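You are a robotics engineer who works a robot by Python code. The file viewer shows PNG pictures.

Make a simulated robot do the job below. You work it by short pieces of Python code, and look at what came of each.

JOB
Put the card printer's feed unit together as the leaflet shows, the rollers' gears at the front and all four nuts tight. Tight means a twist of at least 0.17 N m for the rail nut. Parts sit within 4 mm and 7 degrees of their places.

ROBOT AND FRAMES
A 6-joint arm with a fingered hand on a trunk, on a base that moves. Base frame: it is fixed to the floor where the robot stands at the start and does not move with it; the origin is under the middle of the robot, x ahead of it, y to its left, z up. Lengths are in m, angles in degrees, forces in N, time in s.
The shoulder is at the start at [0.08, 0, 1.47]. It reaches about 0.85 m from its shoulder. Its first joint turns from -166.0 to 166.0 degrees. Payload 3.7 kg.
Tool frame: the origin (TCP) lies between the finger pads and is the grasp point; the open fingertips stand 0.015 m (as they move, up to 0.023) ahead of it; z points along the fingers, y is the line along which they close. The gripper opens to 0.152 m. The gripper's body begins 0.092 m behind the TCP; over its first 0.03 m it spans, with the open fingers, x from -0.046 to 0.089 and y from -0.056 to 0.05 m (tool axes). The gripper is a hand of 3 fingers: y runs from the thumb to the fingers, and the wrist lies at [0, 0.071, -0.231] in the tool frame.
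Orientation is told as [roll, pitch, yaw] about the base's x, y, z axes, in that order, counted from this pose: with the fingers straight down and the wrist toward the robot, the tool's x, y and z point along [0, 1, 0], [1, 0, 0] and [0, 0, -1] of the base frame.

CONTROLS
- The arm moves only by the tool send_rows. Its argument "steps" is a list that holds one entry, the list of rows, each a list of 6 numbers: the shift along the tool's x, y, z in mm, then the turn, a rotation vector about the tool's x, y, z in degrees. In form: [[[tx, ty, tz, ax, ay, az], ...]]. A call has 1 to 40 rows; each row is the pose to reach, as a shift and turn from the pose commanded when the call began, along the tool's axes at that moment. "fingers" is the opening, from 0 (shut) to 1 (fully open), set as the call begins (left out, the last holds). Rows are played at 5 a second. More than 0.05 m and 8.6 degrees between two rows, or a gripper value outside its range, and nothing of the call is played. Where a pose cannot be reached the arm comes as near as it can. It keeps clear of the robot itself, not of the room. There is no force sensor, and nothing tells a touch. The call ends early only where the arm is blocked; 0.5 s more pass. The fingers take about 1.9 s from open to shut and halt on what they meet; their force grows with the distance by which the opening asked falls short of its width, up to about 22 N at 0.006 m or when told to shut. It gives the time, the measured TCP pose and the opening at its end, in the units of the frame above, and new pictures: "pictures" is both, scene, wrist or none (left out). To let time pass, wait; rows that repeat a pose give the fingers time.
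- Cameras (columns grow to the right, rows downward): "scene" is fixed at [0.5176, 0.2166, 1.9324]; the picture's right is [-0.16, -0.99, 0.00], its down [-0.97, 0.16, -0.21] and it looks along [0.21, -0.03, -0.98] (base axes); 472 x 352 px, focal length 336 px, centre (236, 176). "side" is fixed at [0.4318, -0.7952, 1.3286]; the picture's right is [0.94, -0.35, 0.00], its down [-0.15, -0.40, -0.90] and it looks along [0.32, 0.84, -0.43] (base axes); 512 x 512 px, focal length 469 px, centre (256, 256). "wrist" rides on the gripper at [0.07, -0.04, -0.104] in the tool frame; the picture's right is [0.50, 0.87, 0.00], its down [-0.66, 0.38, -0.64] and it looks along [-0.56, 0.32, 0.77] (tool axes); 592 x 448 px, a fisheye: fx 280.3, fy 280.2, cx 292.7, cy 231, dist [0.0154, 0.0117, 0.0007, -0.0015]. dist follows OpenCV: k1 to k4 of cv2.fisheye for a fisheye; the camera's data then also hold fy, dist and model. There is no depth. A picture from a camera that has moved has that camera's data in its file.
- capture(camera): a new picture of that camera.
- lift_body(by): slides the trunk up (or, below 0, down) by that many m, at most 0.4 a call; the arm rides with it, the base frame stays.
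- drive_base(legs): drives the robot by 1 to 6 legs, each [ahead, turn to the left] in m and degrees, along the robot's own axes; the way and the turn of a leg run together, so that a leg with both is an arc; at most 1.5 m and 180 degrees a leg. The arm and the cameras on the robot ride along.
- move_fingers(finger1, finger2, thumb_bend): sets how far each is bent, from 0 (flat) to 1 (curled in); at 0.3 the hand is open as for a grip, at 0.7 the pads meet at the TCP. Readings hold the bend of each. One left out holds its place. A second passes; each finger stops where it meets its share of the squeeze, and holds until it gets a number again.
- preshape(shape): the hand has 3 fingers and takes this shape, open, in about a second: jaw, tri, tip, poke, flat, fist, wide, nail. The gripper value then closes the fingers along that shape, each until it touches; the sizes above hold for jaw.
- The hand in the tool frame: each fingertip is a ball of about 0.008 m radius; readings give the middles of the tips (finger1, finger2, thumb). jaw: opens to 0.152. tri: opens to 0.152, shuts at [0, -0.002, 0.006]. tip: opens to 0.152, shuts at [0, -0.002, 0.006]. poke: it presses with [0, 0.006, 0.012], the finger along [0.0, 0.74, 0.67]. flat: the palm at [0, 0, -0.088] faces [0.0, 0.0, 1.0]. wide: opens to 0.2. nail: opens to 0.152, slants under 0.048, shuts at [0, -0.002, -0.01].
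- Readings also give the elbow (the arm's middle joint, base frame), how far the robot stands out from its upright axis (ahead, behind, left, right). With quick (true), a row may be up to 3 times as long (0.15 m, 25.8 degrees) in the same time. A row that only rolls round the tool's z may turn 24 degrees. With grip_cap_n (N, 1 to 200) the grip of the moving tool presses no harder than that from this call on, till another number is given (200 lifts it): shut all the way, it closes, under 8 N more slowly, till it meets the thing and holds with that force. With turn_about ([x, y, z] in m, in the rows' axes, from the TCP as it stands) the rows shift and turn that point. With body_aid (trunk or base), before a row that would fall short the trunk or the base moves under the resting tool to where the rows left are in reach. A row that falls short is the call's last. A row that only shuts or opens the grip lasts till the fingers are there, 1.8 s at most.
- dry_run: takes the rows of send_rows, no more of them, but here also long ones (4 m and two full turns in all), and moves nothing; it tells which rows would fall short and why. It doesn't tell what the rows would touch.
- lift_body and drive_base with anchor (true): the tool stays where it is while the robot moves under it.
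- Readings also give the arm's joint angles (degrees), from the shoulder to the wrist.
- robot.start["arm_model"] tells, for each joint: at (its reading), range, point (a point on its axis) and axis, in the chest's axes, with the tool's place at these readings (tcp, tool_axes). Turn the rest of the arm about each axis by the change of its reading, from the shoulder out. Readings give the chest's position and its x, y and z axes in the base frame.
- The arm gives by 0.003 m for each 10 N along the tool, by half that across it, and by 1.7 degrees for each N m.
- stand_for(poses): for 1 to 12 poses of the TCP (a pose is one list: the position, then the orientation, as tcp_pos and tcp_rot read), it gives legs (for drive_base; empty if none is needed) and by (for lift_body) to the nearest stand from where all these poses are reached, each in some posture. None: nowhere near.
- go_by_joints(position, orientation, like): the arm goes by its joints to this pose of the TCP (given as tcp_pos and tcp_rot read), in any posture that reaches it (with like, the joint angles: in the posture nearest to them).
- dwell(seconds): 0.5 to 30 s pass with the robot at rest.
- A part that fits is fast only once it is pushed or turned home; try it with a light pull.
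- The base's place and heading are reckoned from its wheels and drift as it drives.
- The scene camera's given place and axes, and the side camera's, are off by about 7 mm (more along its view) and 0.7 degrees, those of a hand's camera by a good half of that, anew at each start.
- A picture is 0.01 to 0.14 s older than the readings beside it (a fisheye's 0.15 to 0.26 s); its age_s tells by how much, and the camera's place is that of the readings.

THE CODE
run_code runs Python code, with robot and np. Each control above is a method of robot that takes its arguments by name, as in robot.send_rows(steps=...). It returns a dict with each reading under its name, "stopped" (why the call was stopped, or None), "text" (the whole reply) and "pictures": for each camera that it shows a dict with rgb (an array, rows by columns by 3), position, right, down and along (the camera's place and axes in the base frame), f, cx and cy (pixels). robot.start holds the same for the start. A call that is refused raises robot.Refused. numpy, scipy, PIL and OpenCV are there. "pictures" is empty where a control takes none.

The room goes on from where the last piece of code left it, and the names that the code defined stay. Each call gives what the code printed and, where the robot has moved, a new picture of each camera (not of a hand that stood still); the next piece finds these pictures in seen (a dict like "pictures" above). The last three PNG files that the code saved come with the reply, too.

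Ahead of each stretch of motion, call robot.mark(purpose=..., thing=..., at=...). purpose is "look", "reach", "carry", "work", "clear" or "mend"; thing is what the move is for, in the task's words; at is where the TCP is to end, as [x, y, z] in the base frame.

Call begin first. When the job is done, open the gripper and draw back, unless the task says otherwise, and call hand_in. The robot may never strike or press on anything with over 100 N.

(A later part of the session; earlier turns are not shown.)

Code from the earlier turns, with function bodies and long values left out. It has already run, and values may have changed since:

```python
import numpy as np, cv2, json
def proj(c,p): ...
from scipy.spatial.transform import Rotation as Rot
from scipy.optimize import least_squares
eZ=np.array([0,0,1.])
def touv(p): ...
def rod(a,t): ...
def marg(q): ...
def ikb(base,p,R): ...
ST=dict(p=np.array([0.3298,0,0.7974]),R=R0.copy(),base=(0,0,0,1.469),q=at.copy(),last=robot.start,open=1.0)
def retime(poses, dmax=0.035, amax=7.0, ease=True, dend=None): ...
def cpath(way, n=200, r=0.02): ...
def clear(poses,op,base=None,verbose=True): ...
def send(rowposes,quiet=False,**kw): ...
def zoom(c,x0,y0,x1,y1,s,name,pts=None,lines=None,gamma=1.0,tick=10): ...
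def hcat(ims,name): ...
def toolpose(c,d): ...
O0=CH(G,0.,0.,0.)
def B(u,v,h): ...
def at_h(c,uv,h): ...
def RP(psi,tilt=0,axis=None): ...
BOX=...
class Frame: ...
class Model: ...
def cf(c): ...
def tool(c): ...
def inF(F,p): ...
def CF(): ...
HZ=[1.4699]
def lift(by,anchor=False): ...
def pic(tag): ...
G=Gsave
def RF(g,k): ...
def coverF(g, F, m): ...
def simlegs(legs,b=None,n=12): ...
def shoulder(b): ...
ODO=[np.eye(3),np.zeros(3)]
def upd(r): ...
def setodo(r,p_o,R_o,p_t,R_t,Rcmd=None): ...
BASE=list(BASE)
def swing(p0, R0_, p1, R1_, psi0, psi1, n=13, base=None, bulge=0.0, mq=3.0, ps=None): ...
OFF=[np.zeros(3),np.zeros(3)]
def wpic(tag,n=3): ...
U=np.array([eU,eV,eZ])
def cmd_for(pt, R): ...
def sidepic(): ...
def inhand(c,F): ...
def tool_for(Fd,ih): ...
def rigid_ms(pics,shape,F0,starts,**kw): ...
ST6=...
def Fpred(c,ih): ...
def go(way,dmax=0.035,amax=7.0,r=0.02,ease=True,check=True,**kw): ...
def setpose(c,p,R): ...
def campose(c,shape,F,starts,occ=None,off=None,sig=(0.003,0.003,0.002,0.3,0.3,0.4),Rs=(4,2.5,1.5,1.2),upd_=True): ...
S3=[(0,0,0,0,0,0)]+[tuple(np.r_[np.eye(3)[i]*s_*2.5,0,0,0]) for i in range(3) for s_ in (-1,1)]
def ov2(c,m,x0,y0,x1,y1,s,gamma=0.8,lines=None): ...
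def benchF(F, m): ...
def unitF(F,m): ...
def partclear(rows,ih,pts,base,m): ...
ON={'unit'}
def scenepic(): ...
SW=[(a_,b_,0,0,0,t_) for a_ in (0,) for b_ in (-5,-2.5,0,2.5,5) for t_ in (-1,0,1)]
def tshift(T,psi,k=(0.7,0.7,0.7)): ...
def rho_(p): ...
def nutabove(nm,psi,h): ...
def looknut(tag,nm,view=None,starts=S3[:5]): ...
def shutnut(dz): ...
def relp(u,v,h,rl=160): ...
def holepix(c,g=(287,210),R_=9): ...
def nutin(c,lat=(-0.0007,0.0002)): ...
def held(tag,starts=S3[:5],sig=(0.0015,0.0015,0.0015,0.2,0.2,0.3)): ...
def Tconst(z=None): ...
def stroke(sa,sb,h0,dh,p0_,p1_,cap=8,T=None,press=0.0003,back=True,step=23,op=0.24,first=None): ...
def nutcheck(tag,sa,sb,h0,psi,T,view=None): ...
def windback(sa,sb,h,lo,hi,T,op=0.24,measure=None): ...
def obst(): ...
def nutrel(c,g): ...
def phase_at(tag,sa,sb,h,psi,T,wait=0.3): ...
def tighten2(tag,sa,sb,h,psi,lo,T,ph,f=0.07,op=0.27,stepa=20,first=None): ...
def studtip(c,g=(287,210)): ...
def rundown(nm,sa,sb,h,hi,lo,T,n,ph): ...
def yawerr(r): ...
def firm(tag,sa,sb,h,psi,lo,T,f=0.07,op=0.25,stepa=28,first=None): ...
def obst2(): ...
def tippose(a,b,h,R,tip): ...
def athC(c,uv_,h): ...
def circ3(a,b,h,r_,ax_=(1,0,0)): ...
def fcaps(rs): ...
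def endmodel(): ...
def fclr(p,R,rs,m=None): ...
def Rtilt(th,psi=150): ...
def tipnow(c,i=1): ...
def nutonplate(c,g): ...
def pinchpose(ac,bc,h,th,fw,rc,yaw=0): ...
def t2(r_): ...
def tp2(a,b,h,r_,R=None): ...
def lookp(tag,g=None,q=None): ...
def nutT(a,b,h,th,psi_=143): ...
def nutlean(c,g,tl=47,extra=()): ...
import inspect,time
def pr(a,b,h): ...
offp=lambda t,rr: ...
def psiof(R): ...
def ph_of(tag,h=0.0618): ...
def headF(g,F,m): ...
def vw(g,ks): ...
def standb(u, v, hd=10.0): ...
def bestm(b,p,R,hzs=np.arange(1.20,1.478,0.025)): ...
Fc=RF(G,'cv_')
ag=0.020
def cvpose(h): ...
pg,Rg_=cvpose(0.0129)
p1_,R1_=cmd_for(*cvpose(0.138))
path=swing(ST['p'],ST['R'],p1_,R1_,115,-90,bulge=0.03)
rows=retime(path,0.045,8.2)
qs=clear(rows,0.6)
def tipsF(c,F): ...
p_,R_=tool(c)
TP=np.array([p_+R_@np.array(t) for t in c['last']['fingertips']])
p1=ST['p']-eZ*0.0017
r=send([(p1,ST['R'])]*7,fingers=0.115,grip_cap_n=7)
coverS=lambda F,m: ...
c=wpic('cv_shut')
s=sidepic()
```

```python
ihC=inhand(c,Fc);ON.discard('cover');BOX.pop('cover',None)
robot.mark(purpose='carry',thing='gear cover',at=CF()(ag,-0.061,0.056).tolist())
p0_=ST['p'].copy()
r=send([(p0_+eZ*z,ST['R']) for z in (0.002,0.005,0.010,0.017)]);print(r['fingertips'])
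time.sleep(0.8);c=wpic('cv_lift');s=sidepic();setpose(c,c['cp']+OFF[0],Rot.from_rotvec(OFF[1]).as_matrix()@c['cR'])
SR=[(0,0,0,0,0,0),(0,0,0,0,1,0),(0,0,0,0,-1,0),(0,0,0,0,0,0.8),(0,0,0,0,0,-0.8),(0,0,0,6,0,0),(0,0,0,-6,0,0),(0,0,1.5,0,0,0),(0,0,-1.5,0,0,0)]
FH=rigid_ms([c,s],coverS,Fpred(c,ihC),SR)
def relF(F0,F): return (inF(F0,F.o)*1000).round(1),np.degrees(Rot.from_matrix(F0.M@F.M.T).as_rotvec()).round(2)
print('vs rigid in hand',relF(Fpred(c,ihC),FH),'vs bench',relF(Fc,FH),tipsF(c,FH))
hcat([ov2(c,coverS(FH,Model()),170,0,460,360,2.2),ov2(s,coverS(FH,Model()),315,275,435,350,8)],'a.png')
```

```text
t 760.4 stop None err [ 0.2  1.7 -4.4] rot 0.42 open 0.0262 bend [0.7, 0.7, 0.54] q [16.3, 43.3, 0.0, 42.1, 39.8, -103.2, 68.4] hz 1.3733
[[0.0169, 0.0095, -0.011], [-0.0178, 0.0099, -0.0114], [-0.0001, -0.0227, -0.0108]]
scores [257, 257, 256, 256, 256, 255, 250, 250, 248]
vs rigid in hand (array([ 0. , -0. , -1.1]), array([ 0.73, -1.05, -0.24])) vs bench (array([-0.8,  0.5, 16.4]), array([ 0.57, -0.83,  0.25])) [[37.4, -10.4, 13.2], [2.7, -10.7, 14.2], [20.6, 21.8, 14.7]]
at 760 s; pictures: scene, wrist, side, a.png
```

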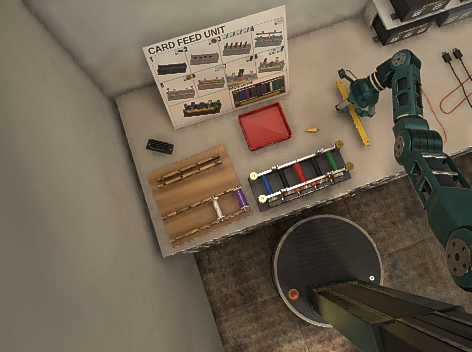

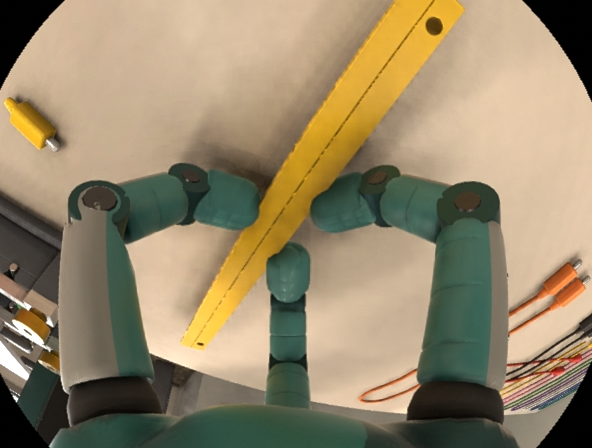

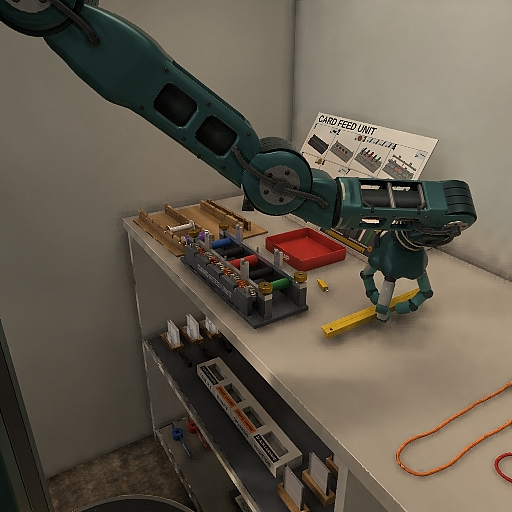

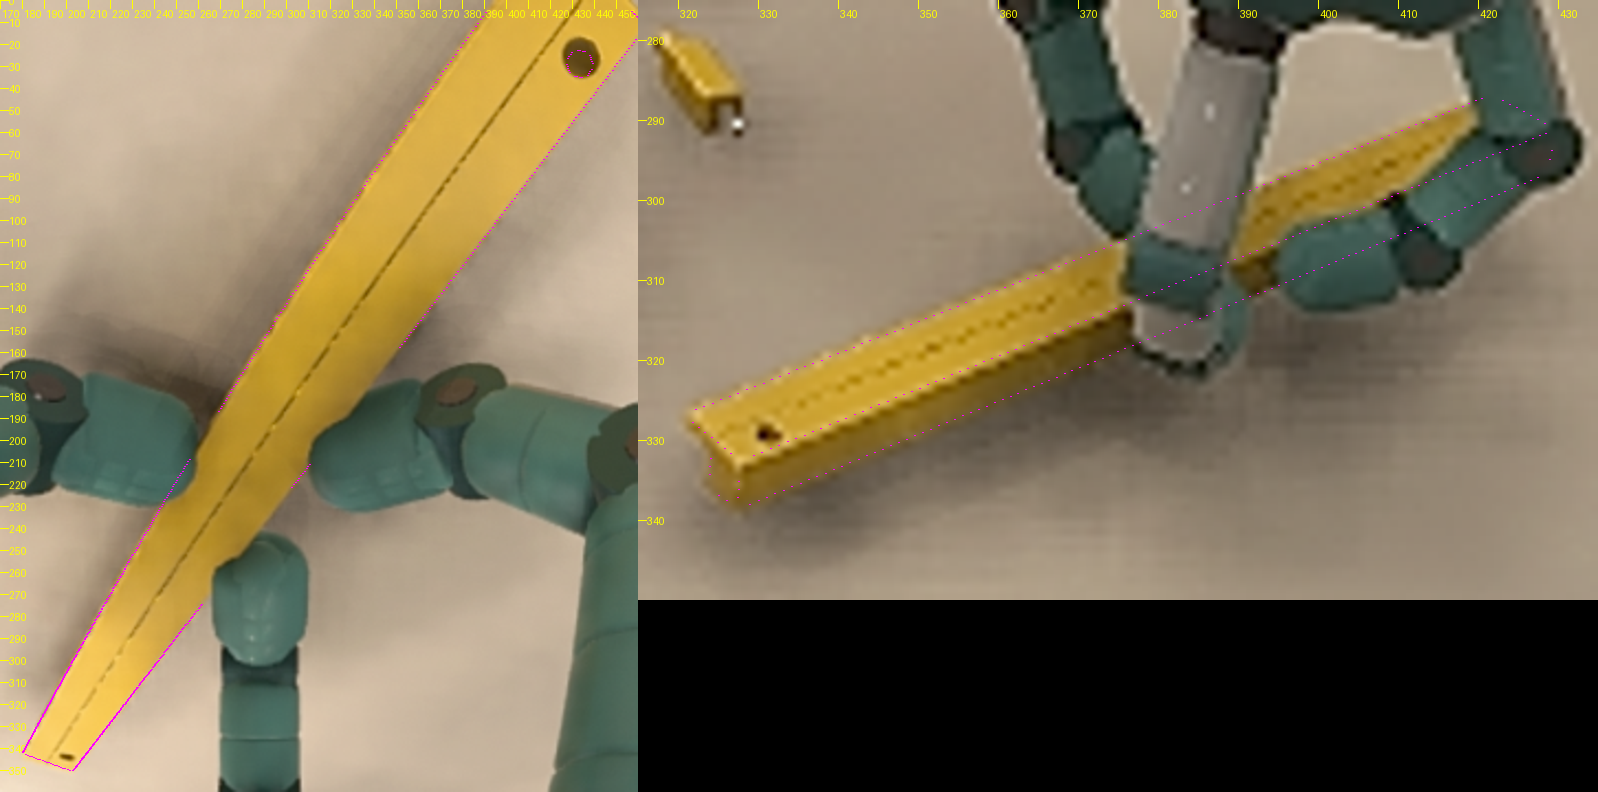

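```python
ihC=inhand(c,FH);c_prev=c
r=lift(0.103);print(r['fingertips'])
time.sleep(0.6);c=wpic('cv_up');s=sidepic();setpose(c,c['cp']+OFF[0],Rot.from_rotvec(OFF[1]).as_matrix()@c['cR'])
FH=rigid_ms([c],coverS,Fpred(c,ihC),SR)
print('vs rigid in hand',relF(Fpred(c,ihC),FH),tipsF(c,FH))
def darkc(c,g,R_):
    a=c['rgb'].astype(float)[...,0];yy,xx=np.mgrid[:448,:592];g=np.array(g,float)
    for i in range(3):
        d=np.hypot(xx+.5-g[0],yy+.5-g[1]);m_=d<R_;hi=np.percentile(a[m_],85);lo=a[m_].min();w_2=np.clip((hi-a)/(hi-lo)-0.25,0,0.45)*m_;g=np.array([(w_2*(xx+.5)).sum(),(w_2*(yy+.5)).sum()])/w_2.sum()
    return g.round(2)
for k in (pic('cv_shut'),c_prev,c): print(darkc(k,(433,26),12),darkc(k,(200,345),4.5))
hcat([ov2(c,coverS(FH,Model()),170,0,460,360,2.2),ov2(s,coverS(FH,Model()),315,215,445,310,7)],'a.png')
```

```text
t 762.2 stop None err [ 0.4  1.7 -3.9] rot 0.39 open 0.0269 bend [0.71, 0.7, 0.54] q [16.2, 43.1, 0.0, 42.5, 39.8, -103.3, 68.6] hz 1.4759
[[0.0169, 0.0095, -0.011], [-0.0178, 0.0099, -0.0114], [-0.0001, -0.0227, -0.0108]]
scores [196, 196, 196, 195, 195, 195, 195, 195, 189]
vs rigid in hand (array([0.5, 0.9, 1.5]), array([2.96, 0.32, 0.09])) [[36.8, -10.8, 12.5], [2.1, -10.9, 13.3], [20.1, 21.5, 12.3]]
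[431.03  24.95] [199.78 347.54]
[434.15  26.2 ] [200.52 344.21]
[433.78  26.02] [200.37 345.21]
at 762 s; pictures: scene, wrist, side, a.png
```

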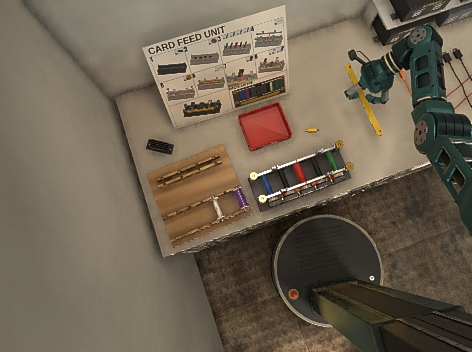

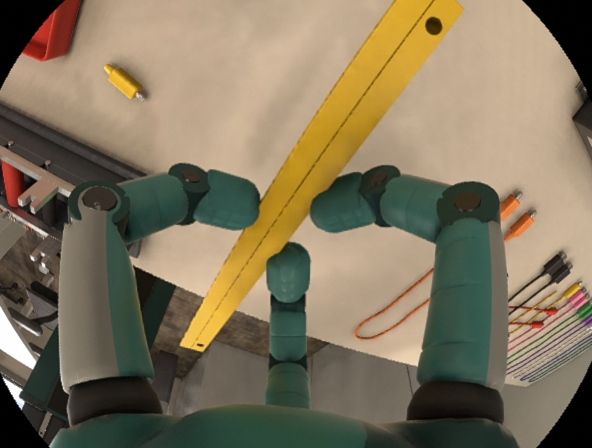

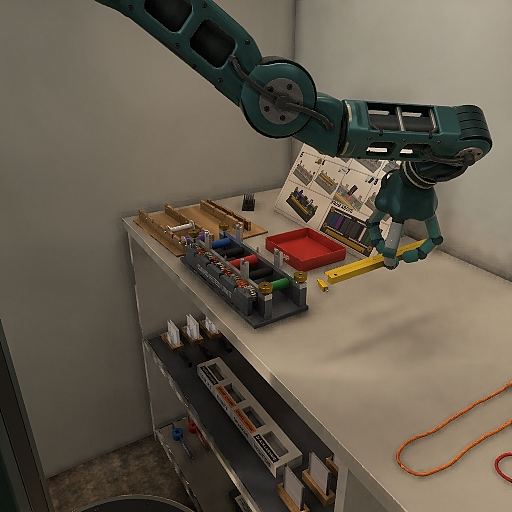

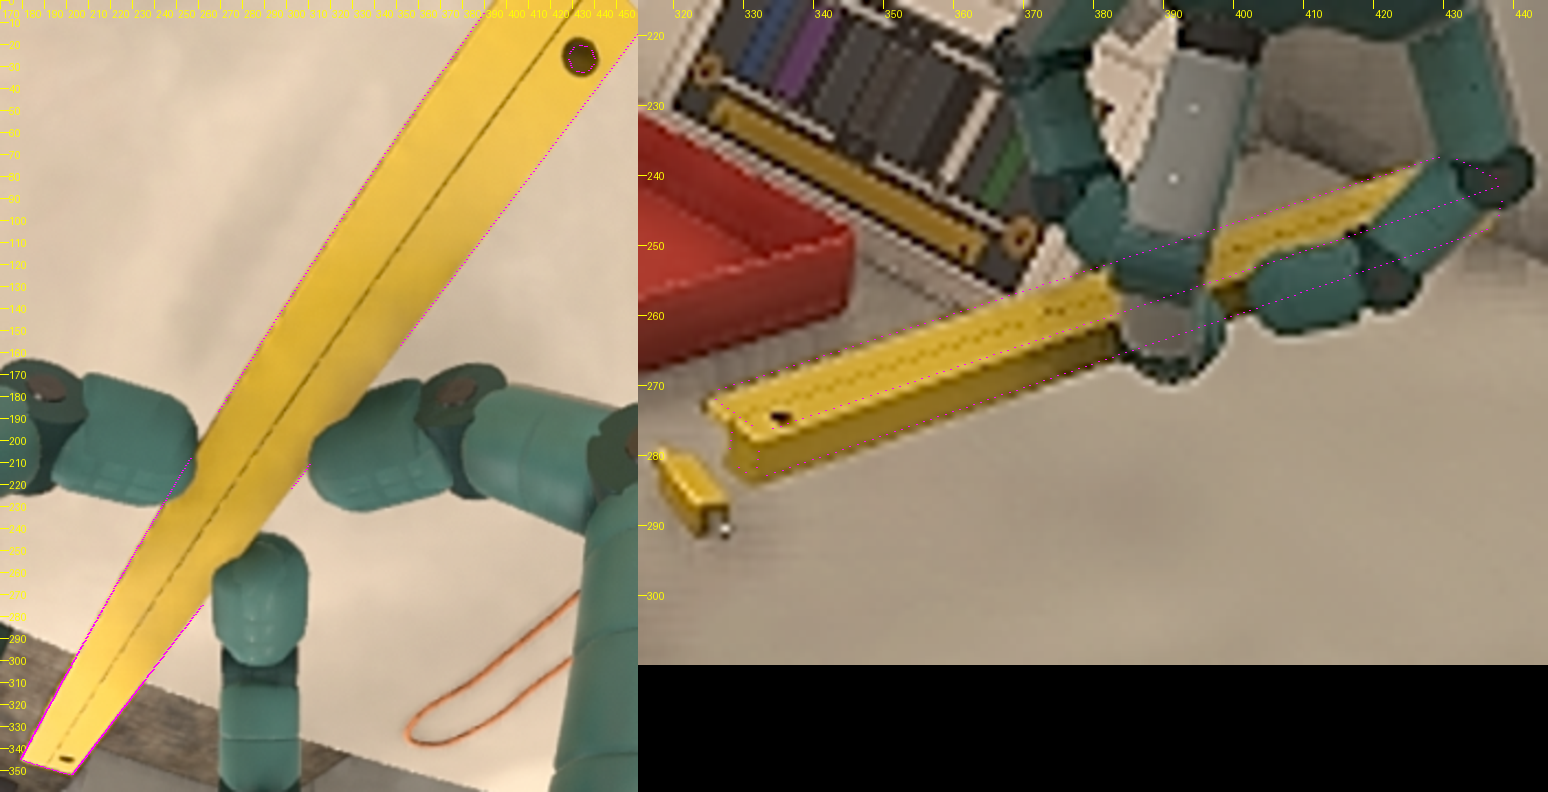

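```python
from scipy.optimize import minimize
def buv(b): return touv(np.array([b[0],b[1],O0[2]]))[:2]
tgt=np.array([-0.090,-0.392]);hT=45.
def pen(x):
    legs=x.reshape(-1,2)*[1,100];P_=simlegs(legs,n=8);uv=np.array([buv(b) for b in P_]);hd=np.radians([b[2]-9.88 for b in P_])
    return uv,hd,P_
best=None
for x0 in ([-0.08,0.6,0.25,-0.1],[-0.1,0.7,0.15,0.1,0.1,-0.4],[0,0.9,0.15,0,0.06,-0.45]):
    x0=np.array(x0,float)
    o=minimize(lambda x:np.sqrt(x[0::2]**2+(0.25*np.radians(100*x[1::2]))**2+1e-6).sum(),x0,method='SLSQP',constraints=[dict(type='eq',fun=lambda x:np.r_[pen(x)[0][-1]-tgt,(pen(x)[2][-1][2]-hT)/300]),dict(type='ineq',fun=lambda x:-0.3522-(pen(x)[0][:,1]+0.036*np.cos(pen(x)[1])))])
    print(o.success,round(o.fun,3),(o.x.reshape(-1,2)*[1,100]).round(3).tolist())
    if o.success and (best is None or o.fun<best.fun-0.02): best=o
legs=(best.x.reshape(-1,2)*[1,100]).round(3).tolist();P_=simlegs(legs);print(legs,np.array([shoulder(b)[:2] for b in P_[::4]+[P_[-1]]]).round(3).tolist())
Rh_=rod(eZ,np.radians(-45))@ST['R'];ph_=B(0.03,-0.01,touv(ST['p'])[2]+0.004);print(touv(ph_))
qs=np.array([ikb((*b,1.476),ph_,Rh_) for b in [tuple(BASE)]+P_]);print(qs.min(0).round(),qs.max(0).round(),min(marg(q) for q in qs))
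```

```text
True 1.011 [[-0.364, 79.925], [0.481, -36.785]]
True 0.708 [[-0.226, 18.437], [0.092, 48.03], [0.216, -23.327]]
True 0.708 [[-0.226, 18.435], [0.093, 48.009], [0.216, -23.304]]
[[-0.226, 18.437], [0.092, 48.03], [0.216, -23.327]] [[0.119, -0.327], [0.106, -0.402], [0.101, -0.478], [0.096, -0.528], [0.063, -0.509], [0.027, -0.498], [-0.015, -0.486], [-0.066, -0.433], [-0.109, -0.375], [-0.136, -0.327]]
[ 0.03   -0.01    0.1235]
[ -16.   -8.    0.   68.   25. -103.  107.] [ 76.  30.   0. 121.  44. -68. 145.] 12.494989229857211
at 762 s; pictures: none, as the robot has not moved
```

```python
cpts=np.array([[a,b,h] for a in np.linspace(-0.124,0.124,9) for b in (-0.0044,0.0147) for h in (0,0.0124)])
rows=retime(cpath([(ST['p'],ST['R']),(ph_,Rh_)]),0.028,5)
mU=unitF(CF(),Model());print(partclear(rows,ihC,cpts,ST['base'],mU));qs=clear(rows,0.3);assert min(marg(q) for q in qs)>2
r=send(rows);print(r['fingertips'])
time.sleep(0.7);c=wpic('cv_hov');print(darkc(c,(433,26),12),darkc(c,(200,345),4.5))
OFF[0],OFF[1]=offp([0,0,-2],[0,0,0]);setpose(c,c['cp']+OFF[0],c['cR']);occ=coverS(Fpred(c,ihC),Model())
campose(c,unitF,CF(),ST6+SW,occ=occ,sig=(0.003,0.003,0.003,0.4,0.4,0.5))
ov2(c,coverS(Fpred(c,ihC),unitF(CF(),Model())),0,0,592,448,2).save('a.png')
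```

```text
(np.float64(0.025347085305685812), np.float64(0.1508777766054722))
clear {'chassis': 0.038, 'railB': 0.018, 'railF': 0.017}
qmin [ -16.   -8.    0.   53.   25. -106.   74.] qmax [ 16.  38.   0. 121.  44. -78. 145.] nan 0 maxstep 12.6
t 765.1 stop None err [ 0.1  3.7 -2. ] rot 0.43 open 0.0265 bend [0.71, 0.7, 0.54] q [-16.5, -7.5, 0.0, 120.3, 25.2, -77.3, 145.3] hz 1.4759
[[0.0169, 0.0095, -0.011], [-0.0178, 0.0099, -0.0114], [-0.0001, -0.0227, -0.0108]]
[434.91  26.06] [200.56 342.9 ]
scores [876, 872, 870, 865, 864, 864, 828, 821, 789, 721, 687, 666, 627, 560, 557, 556, 555, 504, 491, 480, 463, 451, 446, 434, 420, 400, 364]
cv_hov true-cmd [ 0.1  1.1 -2.2] [-0.    0.51 -0.33]
at 765 s; pictures: scene, wrist, side, a.png
```

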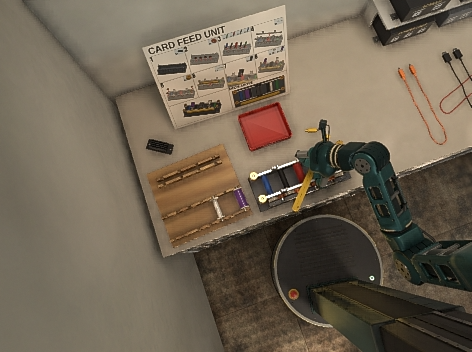

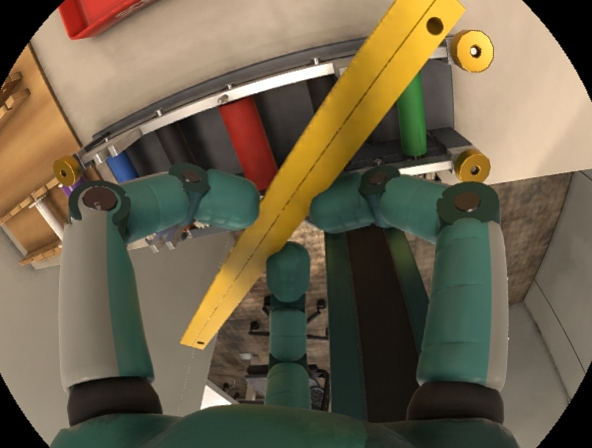

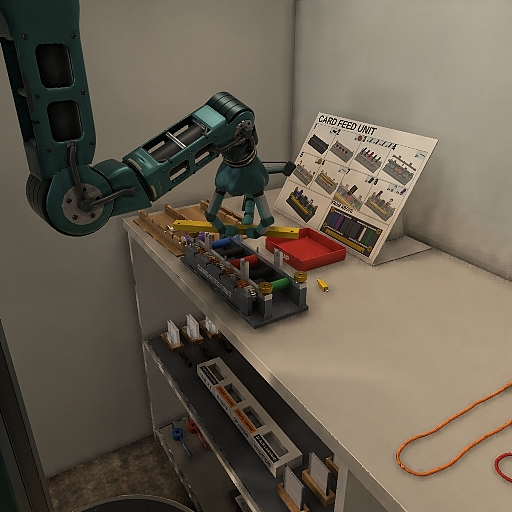

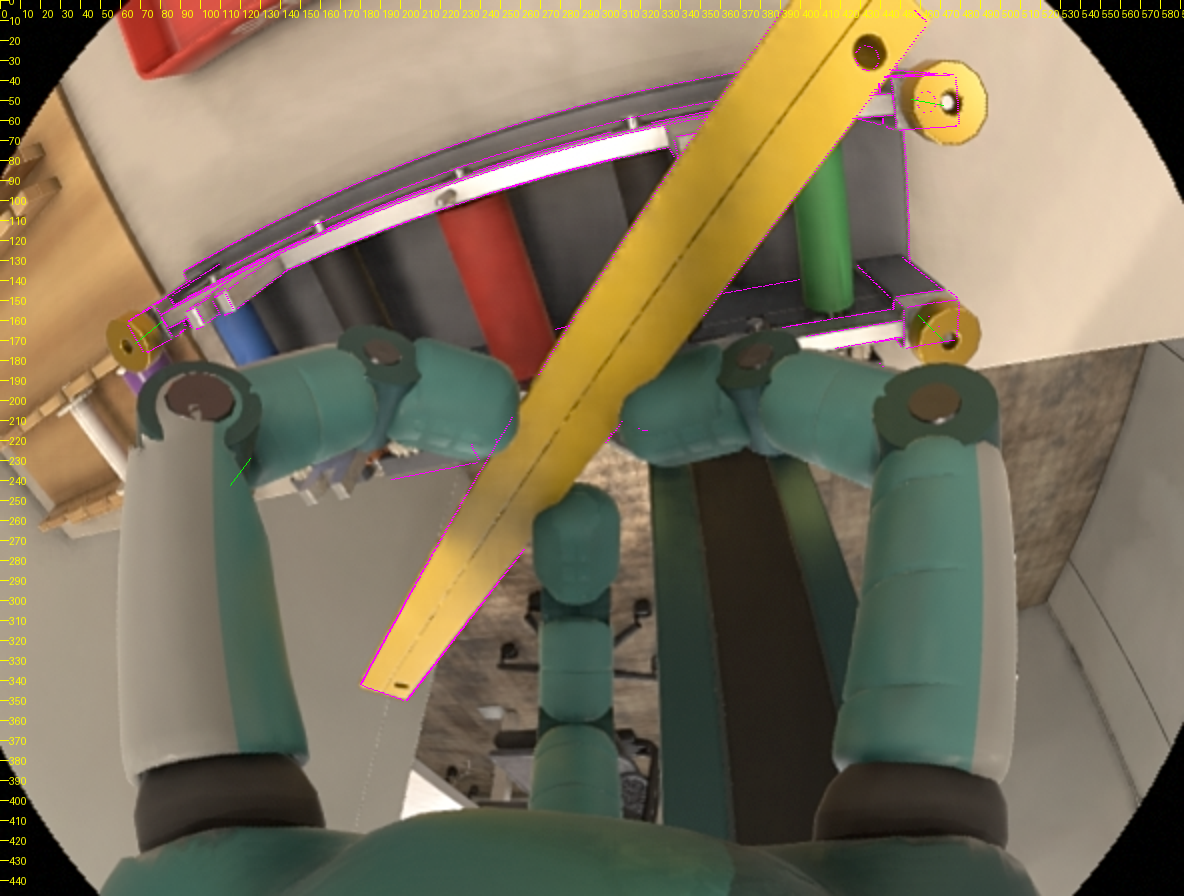

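```python
c_hov=c;pT,RT=tool(c);ODO_old=[ODO[0].copy(),ODO[1].copy()];BASE_old=list(BASE);rB=ST['last']
robot.mark(purpose='carry',thing='gear cover',at=ST['p'].tolist())
rD=robot.drive_base(legs=legs,anchor=True)
print(rD['text'][:900])
```

```text
time_s: 782.3
tcp_pos: [0.7141, -0.0325, 0.9764]
tcp_rot: [-0.2, 2.9, -125.9]
opening: 0.0266
shape: nail
bend: [0.71, 0.7, 0.54]
fingertips: [[0.0169, 0.0095, -0.011], [-0.0178, 0.0099, -0.0114], [-0.0001, -0.0227, -0.0108]]
joint angles: [75.7, 8.2, 0.0, 102.4, 44.1, -102.4, 107.3]
elbow: [0.4488, 0.0365, 1.1426]
trunk travel left (down, up): [-0.836, 0.004]
robot x, y, heading: [0.3182, 0.026, 44.0]
stands out: [0.321, 0.268, 0.304, 0.403]
chest position: [0.3198, 0.0242, 1.4744]
chest axes: [[0.7222, 0.6917, 0.0], [-0.6917, 0.7222, 0.0002], [0.0001, -0.0002, 1.0]]
at 782 s; pictures: scene, wrist, side
```

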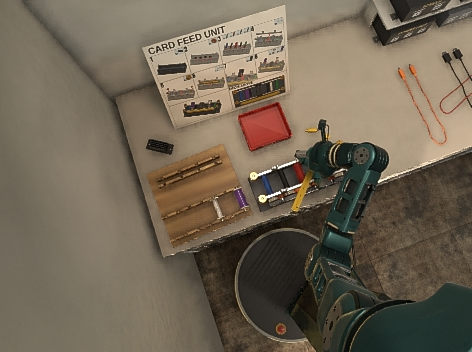

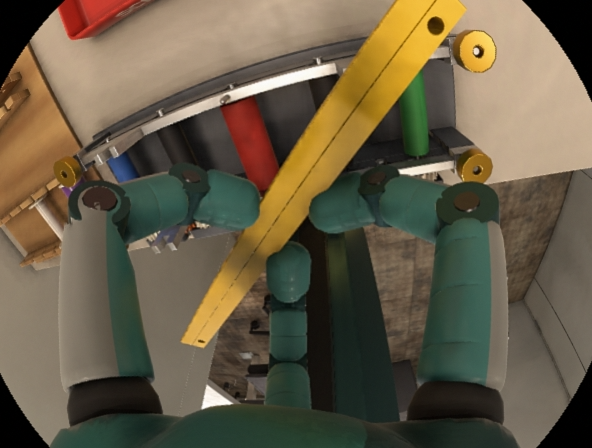

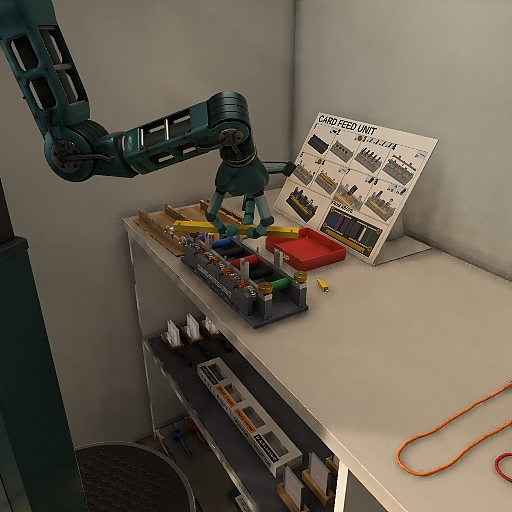

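```python
ODO[0]=np.eye(3);ODO[1]=np.zeros(3);ST['last']=rD
c=wpic('standC');p_o,R_o=toolpose(c,np.zeros(6));print(darkc(c,(434,26),12),darkc(c,(201,342),4.5))
setpose(c,pT,RT);occ=coverS(Fpred(c,ihC),Model())
campose(c,unitF,CF(),ST6+SW,occ=occ,sig=(0.003,0.003,0.003,0.4,0.4,0.5));p_t,R_t=tool(c)
setodo(rD,p_o,R_o,p_t,R_t);HZ[0]=1.4755
print(BASE,buv(BASE));OFF[0]=p_t-ST['p'];OFF[1]=Rot.from_matrix(R_t@ST['R'].T).as_rotvec();print(U@OFF[0]*1000,np.degrees(U@OFF[1]))
print(ikb(ST['base'],ST['p'],ST['R']).round(1),ST['q'])
s=sidepic();sc=scenepic()
FH=rigid_ms([c,s],coverS,Fpred(c,ihC),SR);print('vs before',relF(Fpred(c,ihC),FH),tipsF(c,FH))
hcat([ov2(c,coverS(FH,Model()),170,0,480,360,2.2),ov2(s,coverS(FH,Model()),165,195,310,260,7)],'a.png')
```

```text
[435.78  25.85] [201.3  341.48]
scores [857, 852, 852, 848, 847, 844, 839, 835, 739, 728, 700, 682, 620, 609, 603, 575, 573, 550, 470, 459, 455, 431, 429, 424, 416, 391, 241]
standC true-cmd [-1.   1.7 -3. ] [-0.35  0.63 -0.6 ]
[0.3129 0.0236] [0.3127 0.0225] [0.3111 0.0243] 44.51917300054386
rot true-cmd [ 0.56  0.46 -0.6 ] read-cmd [ 0.2   0.31 -0.6 ]
t 782.3 stop None err [ 0.2 -0.7 -0.9] rot 0.32 open 0.0266 bend [0.71, 0.7, 0.54] q [75.7, 8.2, 0.0, 102.4, 44.1, -102.4, 107.3] hz 1.4744
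shoulder [-0.1368 -0.3224  0.    ]
[np.float64(0.31236802061212626), np.float64(0.02346064051675542), np.float64(44.51917300054386)] [-0.0913 -0.3882]
[ 0.     0.    -2.982] [-0.3515  0.6283 -0.    ]
[  75.9    8.1    0.   103.2   44.1 -102.7  107.6] [  75.7    8.2    0.   102.4   44.1 -102.4  107.3]
scores [269, 269, 269, 269, 268, 268, 268, 267, 264]
vs before (array([-0.1,  1. ,  0.7]), array([ 3.38, -1.2 ,  0.27])) [[37.7, -10.8, 12.4], [3.0, -10.8, 14.1], [21.1, 21.6, 12.4]]
at 782 s; pictures: a.png
```

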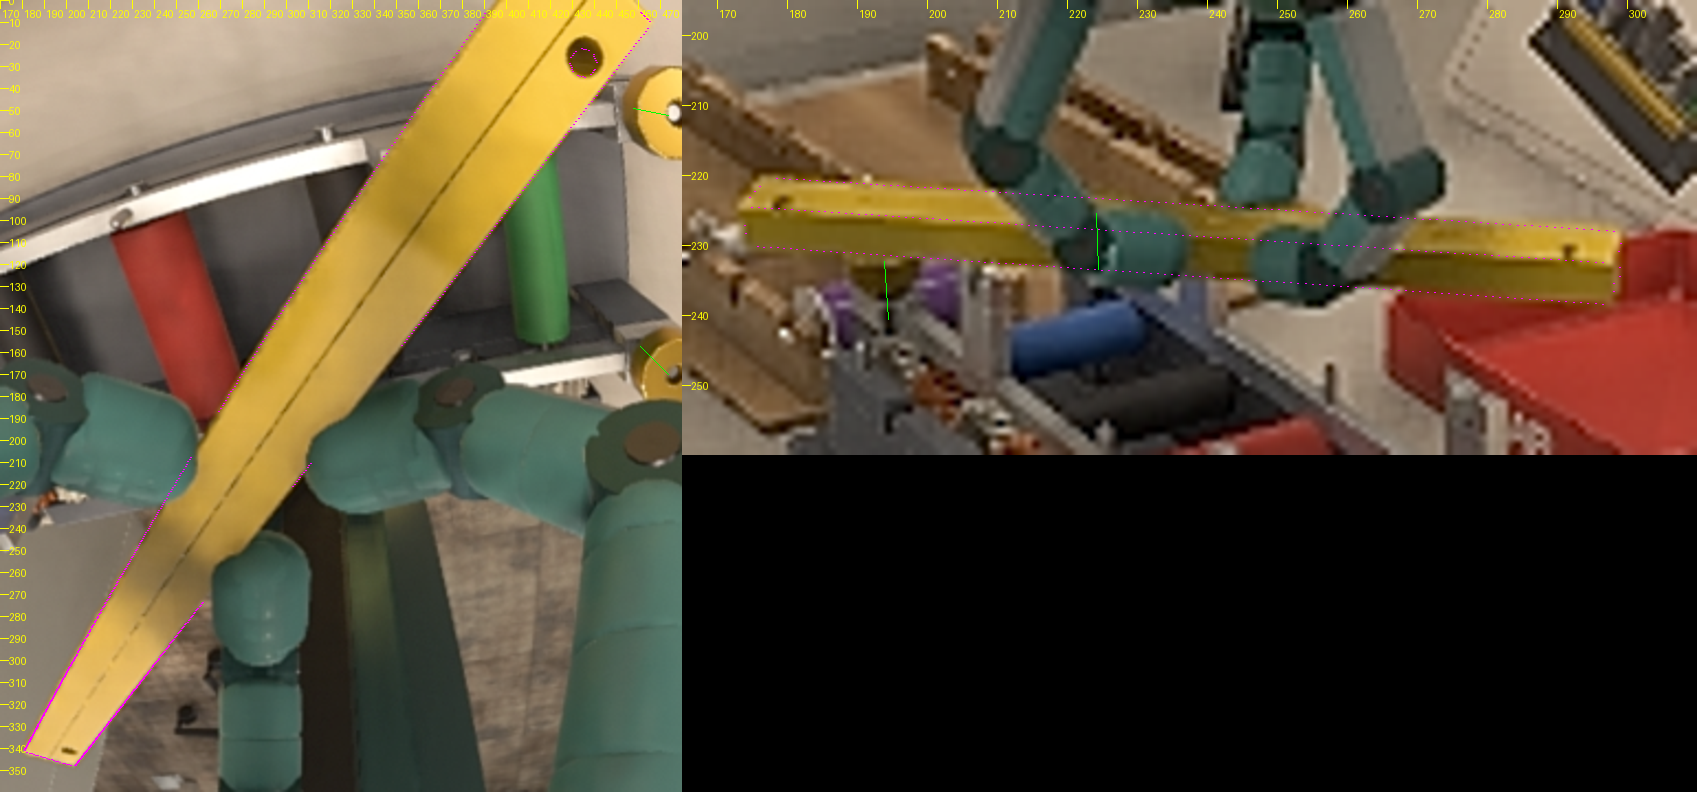

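```python
k=pic('cv_down');F_=rigid_ms([k],coverS,Fc,SR[:1]+SR[5:7]);print('bias on bench',relF(Fc,F_))
k=pic('cv_shut');F_=rigid_ms([k],coverS,Fc,SR[:1]+SR[5:7]);print('bias shut',relF(Fc,F_))
k=pic('cv_down');print('holes',[ (inF(Fc,B(*at_h(cf(k),darkc(k,g_,r_),G['bz']+G['ch'])))*1000).round(1) for g_,r_ in (((432,28),12),((200,343),4.5))])
obs=[('fo_b',(373.5,379.5)),('n4_t2_un',(469.3,76.2)),('n4_t3_un',(481.5,149.3))]
o=least_squares(lambda x:np.concatenate([proj(cf(pic(t)),CF()(*x/1000)[None])[0]-uv for t,uv in obs]),[112,-61.2,56]);print(o.x.round(1),o.fun.round(1))
ims=[]
for t,sa in (('n4_t1_un',1),('n4_e',1),('nD_v_un',-1),('nD_t_un',-1),('nD_u_un',-1),('r2_done',1),('r2_over',-1),('r1_done',1)):
    k=pic(t)
    if 'd' not in k: continue
    P_=np.array([CF()(sa*0.112,-0.0612,h) for h in (0.0472,0.0562)]);uv=proj(cf(k),P_);m_=uv.mean(0).astype(int);print(t,uv.round(1).tolist())
    if 18<m_[0]<574 and 18<m_[1]<430: ims.append(zoom(k,m_[0]-18,m_[1]-18,m_[0]+18,m_[1]+18,7,None,pts=uv,gamma=0.7))
hcat(ims,'a.png')
```

```text
scores [212, 211, 209]
bias on bench (array([-0.2,  0.3,  0.2]), array([ 1.02, -0.11,  0.02]))
scores [187, 182, 173]
bias shut (array([-0.4,  0.8,  0.6]), array([ 3.06, -0.35,  0.14]))
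holes [array([111.8,   0.5,  12.4]), array([-112.7,    0.7,   12.4])]
[111.9 -60.1  57.3] [-1.1  0.2  0.9 -0.5 -0.4 -0.5]
n4_t1_un [[426.6, 20.5], [435.8, 20.8]]
n4_e [[418.2, 17.5], [426.8, 17.2]]
nD_v_un [[443.2, 37.4], [452.9, 38.8]]
nD_t_un [[392.3, 2.0], [399.6, 0.4]]
nD_u_un [[454.9, 57.3], [464.8, 60.0]]
r2_done [[462.3, 13.1], [476.4, 14.8]]
r2_over [[233.2, 293.7], [232.3, 303.2]]
r1_done [[551.2, 126.1], [563.1, 133.7]]
at 782 s; pictures: a.png
```

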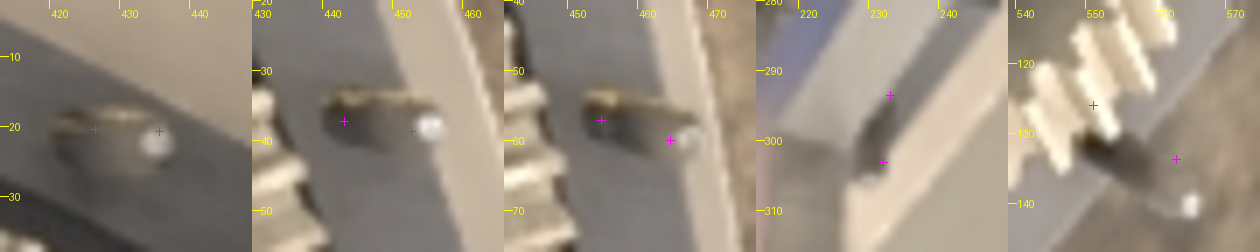

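```python
def turnF(F,rv):
    F2=Frame(0,0,0);c0=F(0,0.005,G['ch']);F2.M=(F.M.T@Rot.from_rotvec(np.radians(rv)).as_matrix()).T;F2.o=c0-np.array([0,0.005,G['ch']])@F2.M;return F2
FH=turnF(FH,[-2,0,0]);ihC=inhand(c,FH)
def covF(h,db=0,da=0):
    F=CF();F.o=F(0.00045+da,-0.0613+db,h);return F
def covcmd(h,db=0,da=0): return cmd_for(*tool_for(covF(h,db,da),ihC))
way=[covcmd(0.104,-0.004),covcmd(0.067,-0.001)]
rows=retime(cpath([(ST['p'],ST['R'])]+way,r=0.012),0.014,5);print(len(rows),partclear(rows,ihC,cpts,ST['base'],mU));qs=clear(rows,0.3);assert min(marg(q) for q in qs)>2
print(np.degrees(Rot.from_matrix(way[-1][1]@RP(-180).T).as_rotvec())@U.T)
robot.mark(purpose='carry',thing='gear cover',at=covcmd(0.053)[0].tolist())
r=send(rows)
def covmeas(tag,view='a.png',starts=ST6,sig=(0.002,0.002,0.002,0.3,0.3,0.4)):
    time.sleep(0.7);c=wpic(tag);s=sidepic();setpose(c,c['cp']+OFF[0],Rot.from_rotvec(OFF[1]).as_matrix()@c['cR']);occ=coverS(Fpred(c,ihC),Model())
    campose(c,unitF,CF(),starts,occ=occ,sig=sig)
    FH=rigid_ms([c,s],coverS,Fpred(c,ihC),SR[:5],sig=(0.003,0.003,0.003,1.0,2,2),occ=mU)
    print('holes px',darkc(c,(435,26),12),darkc(c,(201,342),4.5),'vs in-hand',relF(Fpred(c,ihC),FH))
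    print('hole bottoms vs pins',[(inF(CF(),FH(sa*0.1122-0.00045,0.0006,0))*1000-[sa*112,-60.7,0]).round(1).tolist() for sa in (-1,1)],'rot',relF(CF(),FH)[1],'tips',tipsF(c,CF()))
    m_=coverS(FH,unitF(CF(),Model()));hcat([ov2(c,m_,150,0,500,380,2.1),ov2(s,m_,175,225,285,320,8.4)],view);return c,s,FH
c,s,FH=covmeas('cv_over',starts=ST6+SW)
```

```text
13 (np.float64(0.007657071728203344), np.float64(0.1479443903535464))
clear {'bench': 0.055, 'chassis': -0.009, 'railB': 0.026, 'railF': -0.008}
qmin [  76.   -9.    0.  104.   28. -101.  109.] qmax [ 77.   7.   0. 117.  44. -72. 140.] nan 0 maxstep 4.1
[1.4462 1.5369 0.0708]
t 786.1 stop None err [ 1.7  0.1 -1.4] rot 0.36 open 0.0266 bend [0.71, 0.7, 0.54] q [76.4, -8.3, 0.0, 110.3, 29.0, -72.1, 136.8] hz 1.4744
scores [777, 746, 745, 713, 708, 708, 684, 683, 661, 572, 568, 560, 530, 505, 455, 450, 430, 413, 395, 392, 384, 378, 376, 361, 358, 287, 273]
cv_over true-cmd [-1.  -0.2 -0.4] [-0.55  0.08  0.93]
scores [237, 237, 236, 202, 202]
holes px [435.85  26.13] [201.28 341.79] vs in-hand (array([ 0.9, -0.2, -1.6]), array([ 1.92,  0.79, -0.43]))
hole bottoms vs pins [[-0.3, -2.7, 68.4], [0.1, -0.7, 67.4]] rot [1.72 0.27 0.51] tips [[37.2, -73.0, 81.7], [2.5, -73.6, 83.1], [20.0, -40.9, 82.5]]
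at 786 s; pictures: scene, wrist, side, a.png
```

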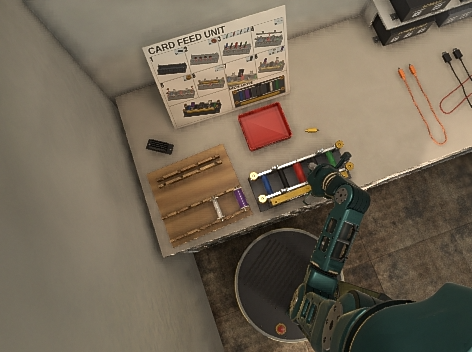

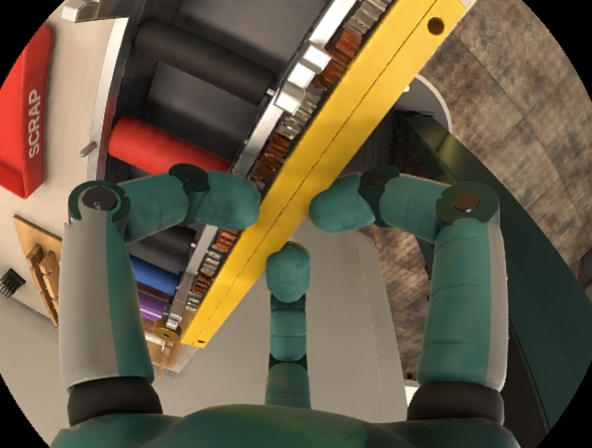

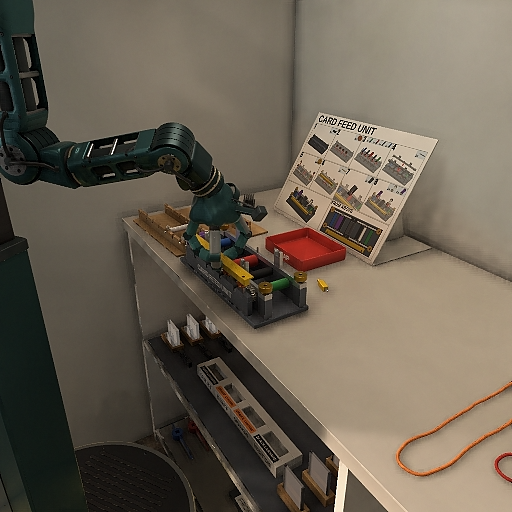

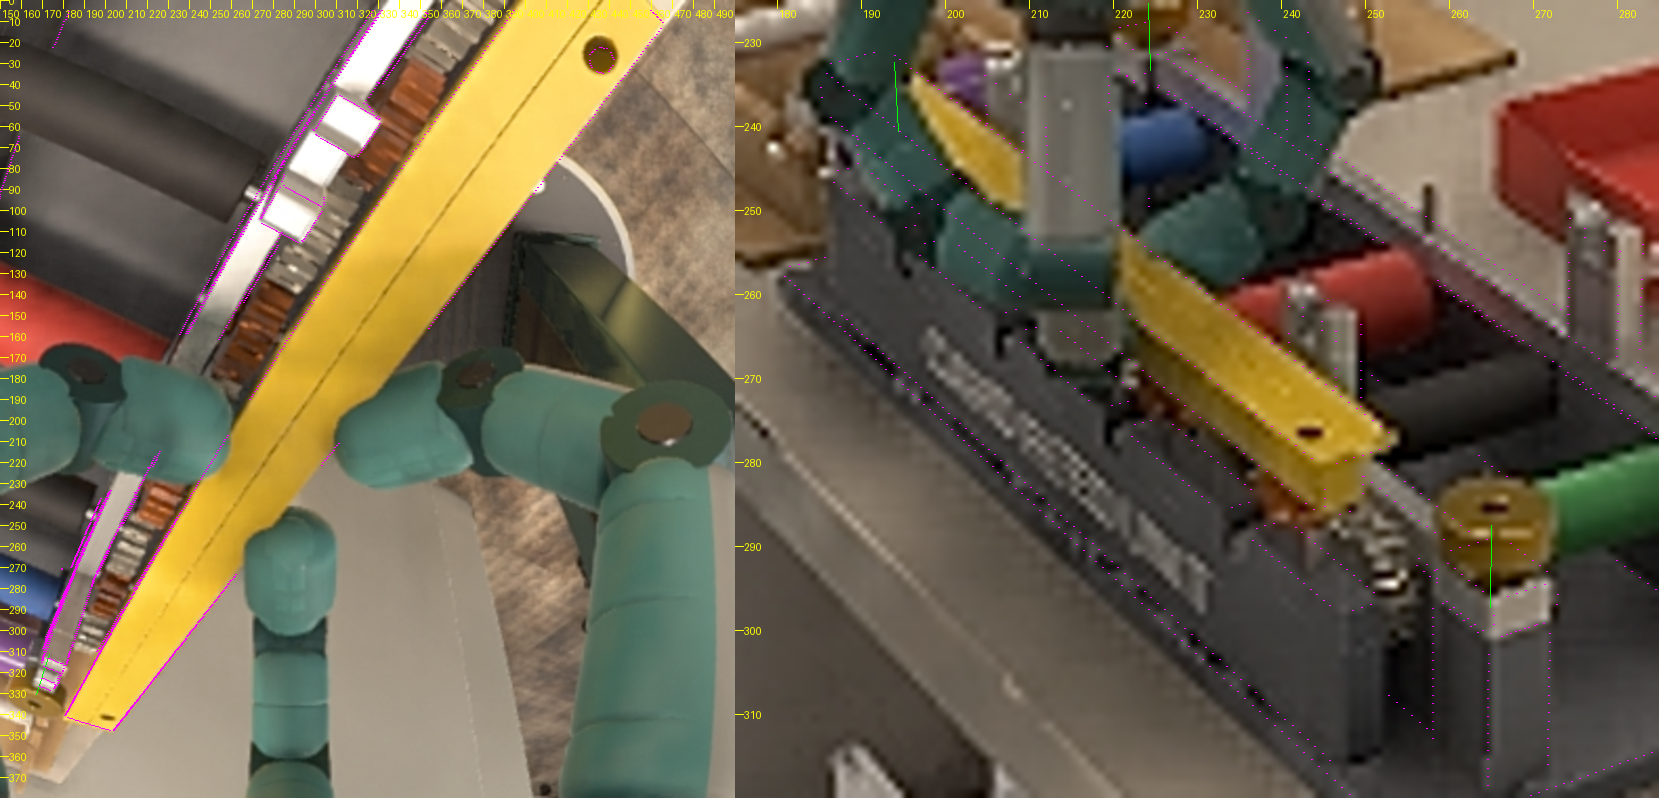

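```python
ihC=inhand(c,turnF(FH,[-1.2,0,0]))
pe,Re=covcmd(0.0610);print(np.degrees(Rot.from_matrix(Re@ST['R'].T).as_rotvec())@U.T,U@(pe-ST['p'])*1000)
r=go([(pe,Re)],dmax=0.004)
c,s,FH=covmeas('cv_a')
zoom(s,232,262,272,305,20,'b.png',gamma=0.7,pts=proj(cf(s),np.array([CF()(0.112,-0.0607,h) for h in (0.0472,0.058)]+[FH(0.1118,0.0006,G['ch'])])))
```

```text
[-0.5159 -0.254  -0.5189] [ 0.0796  1.8169 -6.8455]
t 787.4 stop None err [-0.3 -1.6 -0.5] rot 0.27 open 0.0262 bend [0.71, 0.7, 0.54] q [75.8, -8.2, 0.0, 108.8, 28.0, -70.5, 137.4] hz 1.4744
scores [608, 580, 573, 570, 551, 533, 498, 484, 475, 430, 370, 336]
cv_a true-cmd [-0.8 -1.2 -0.5] [-1.05 -0.2  -0.11]
scores [214, 214, 213, 206, 191]
holes px [436.73  25.99] [201.54 340.05] vs in-hand (array([ 0.1,  0.4, -0.3]), array([ 0.7 , -0.46, -0.18]))
hole bottoms vs pins [[0.3, 2.1, 59.0], [0.6, -2.7, 62.0]] rot [ 0.2  -0.75 -1.21] tips [[37.2, -72.5, 75.1], [2.5, -72.1, 76.1], [20.9, -39.9, 75.1]]
at 787 s; pictures: scene, wrist, side, a.png, b.png
```

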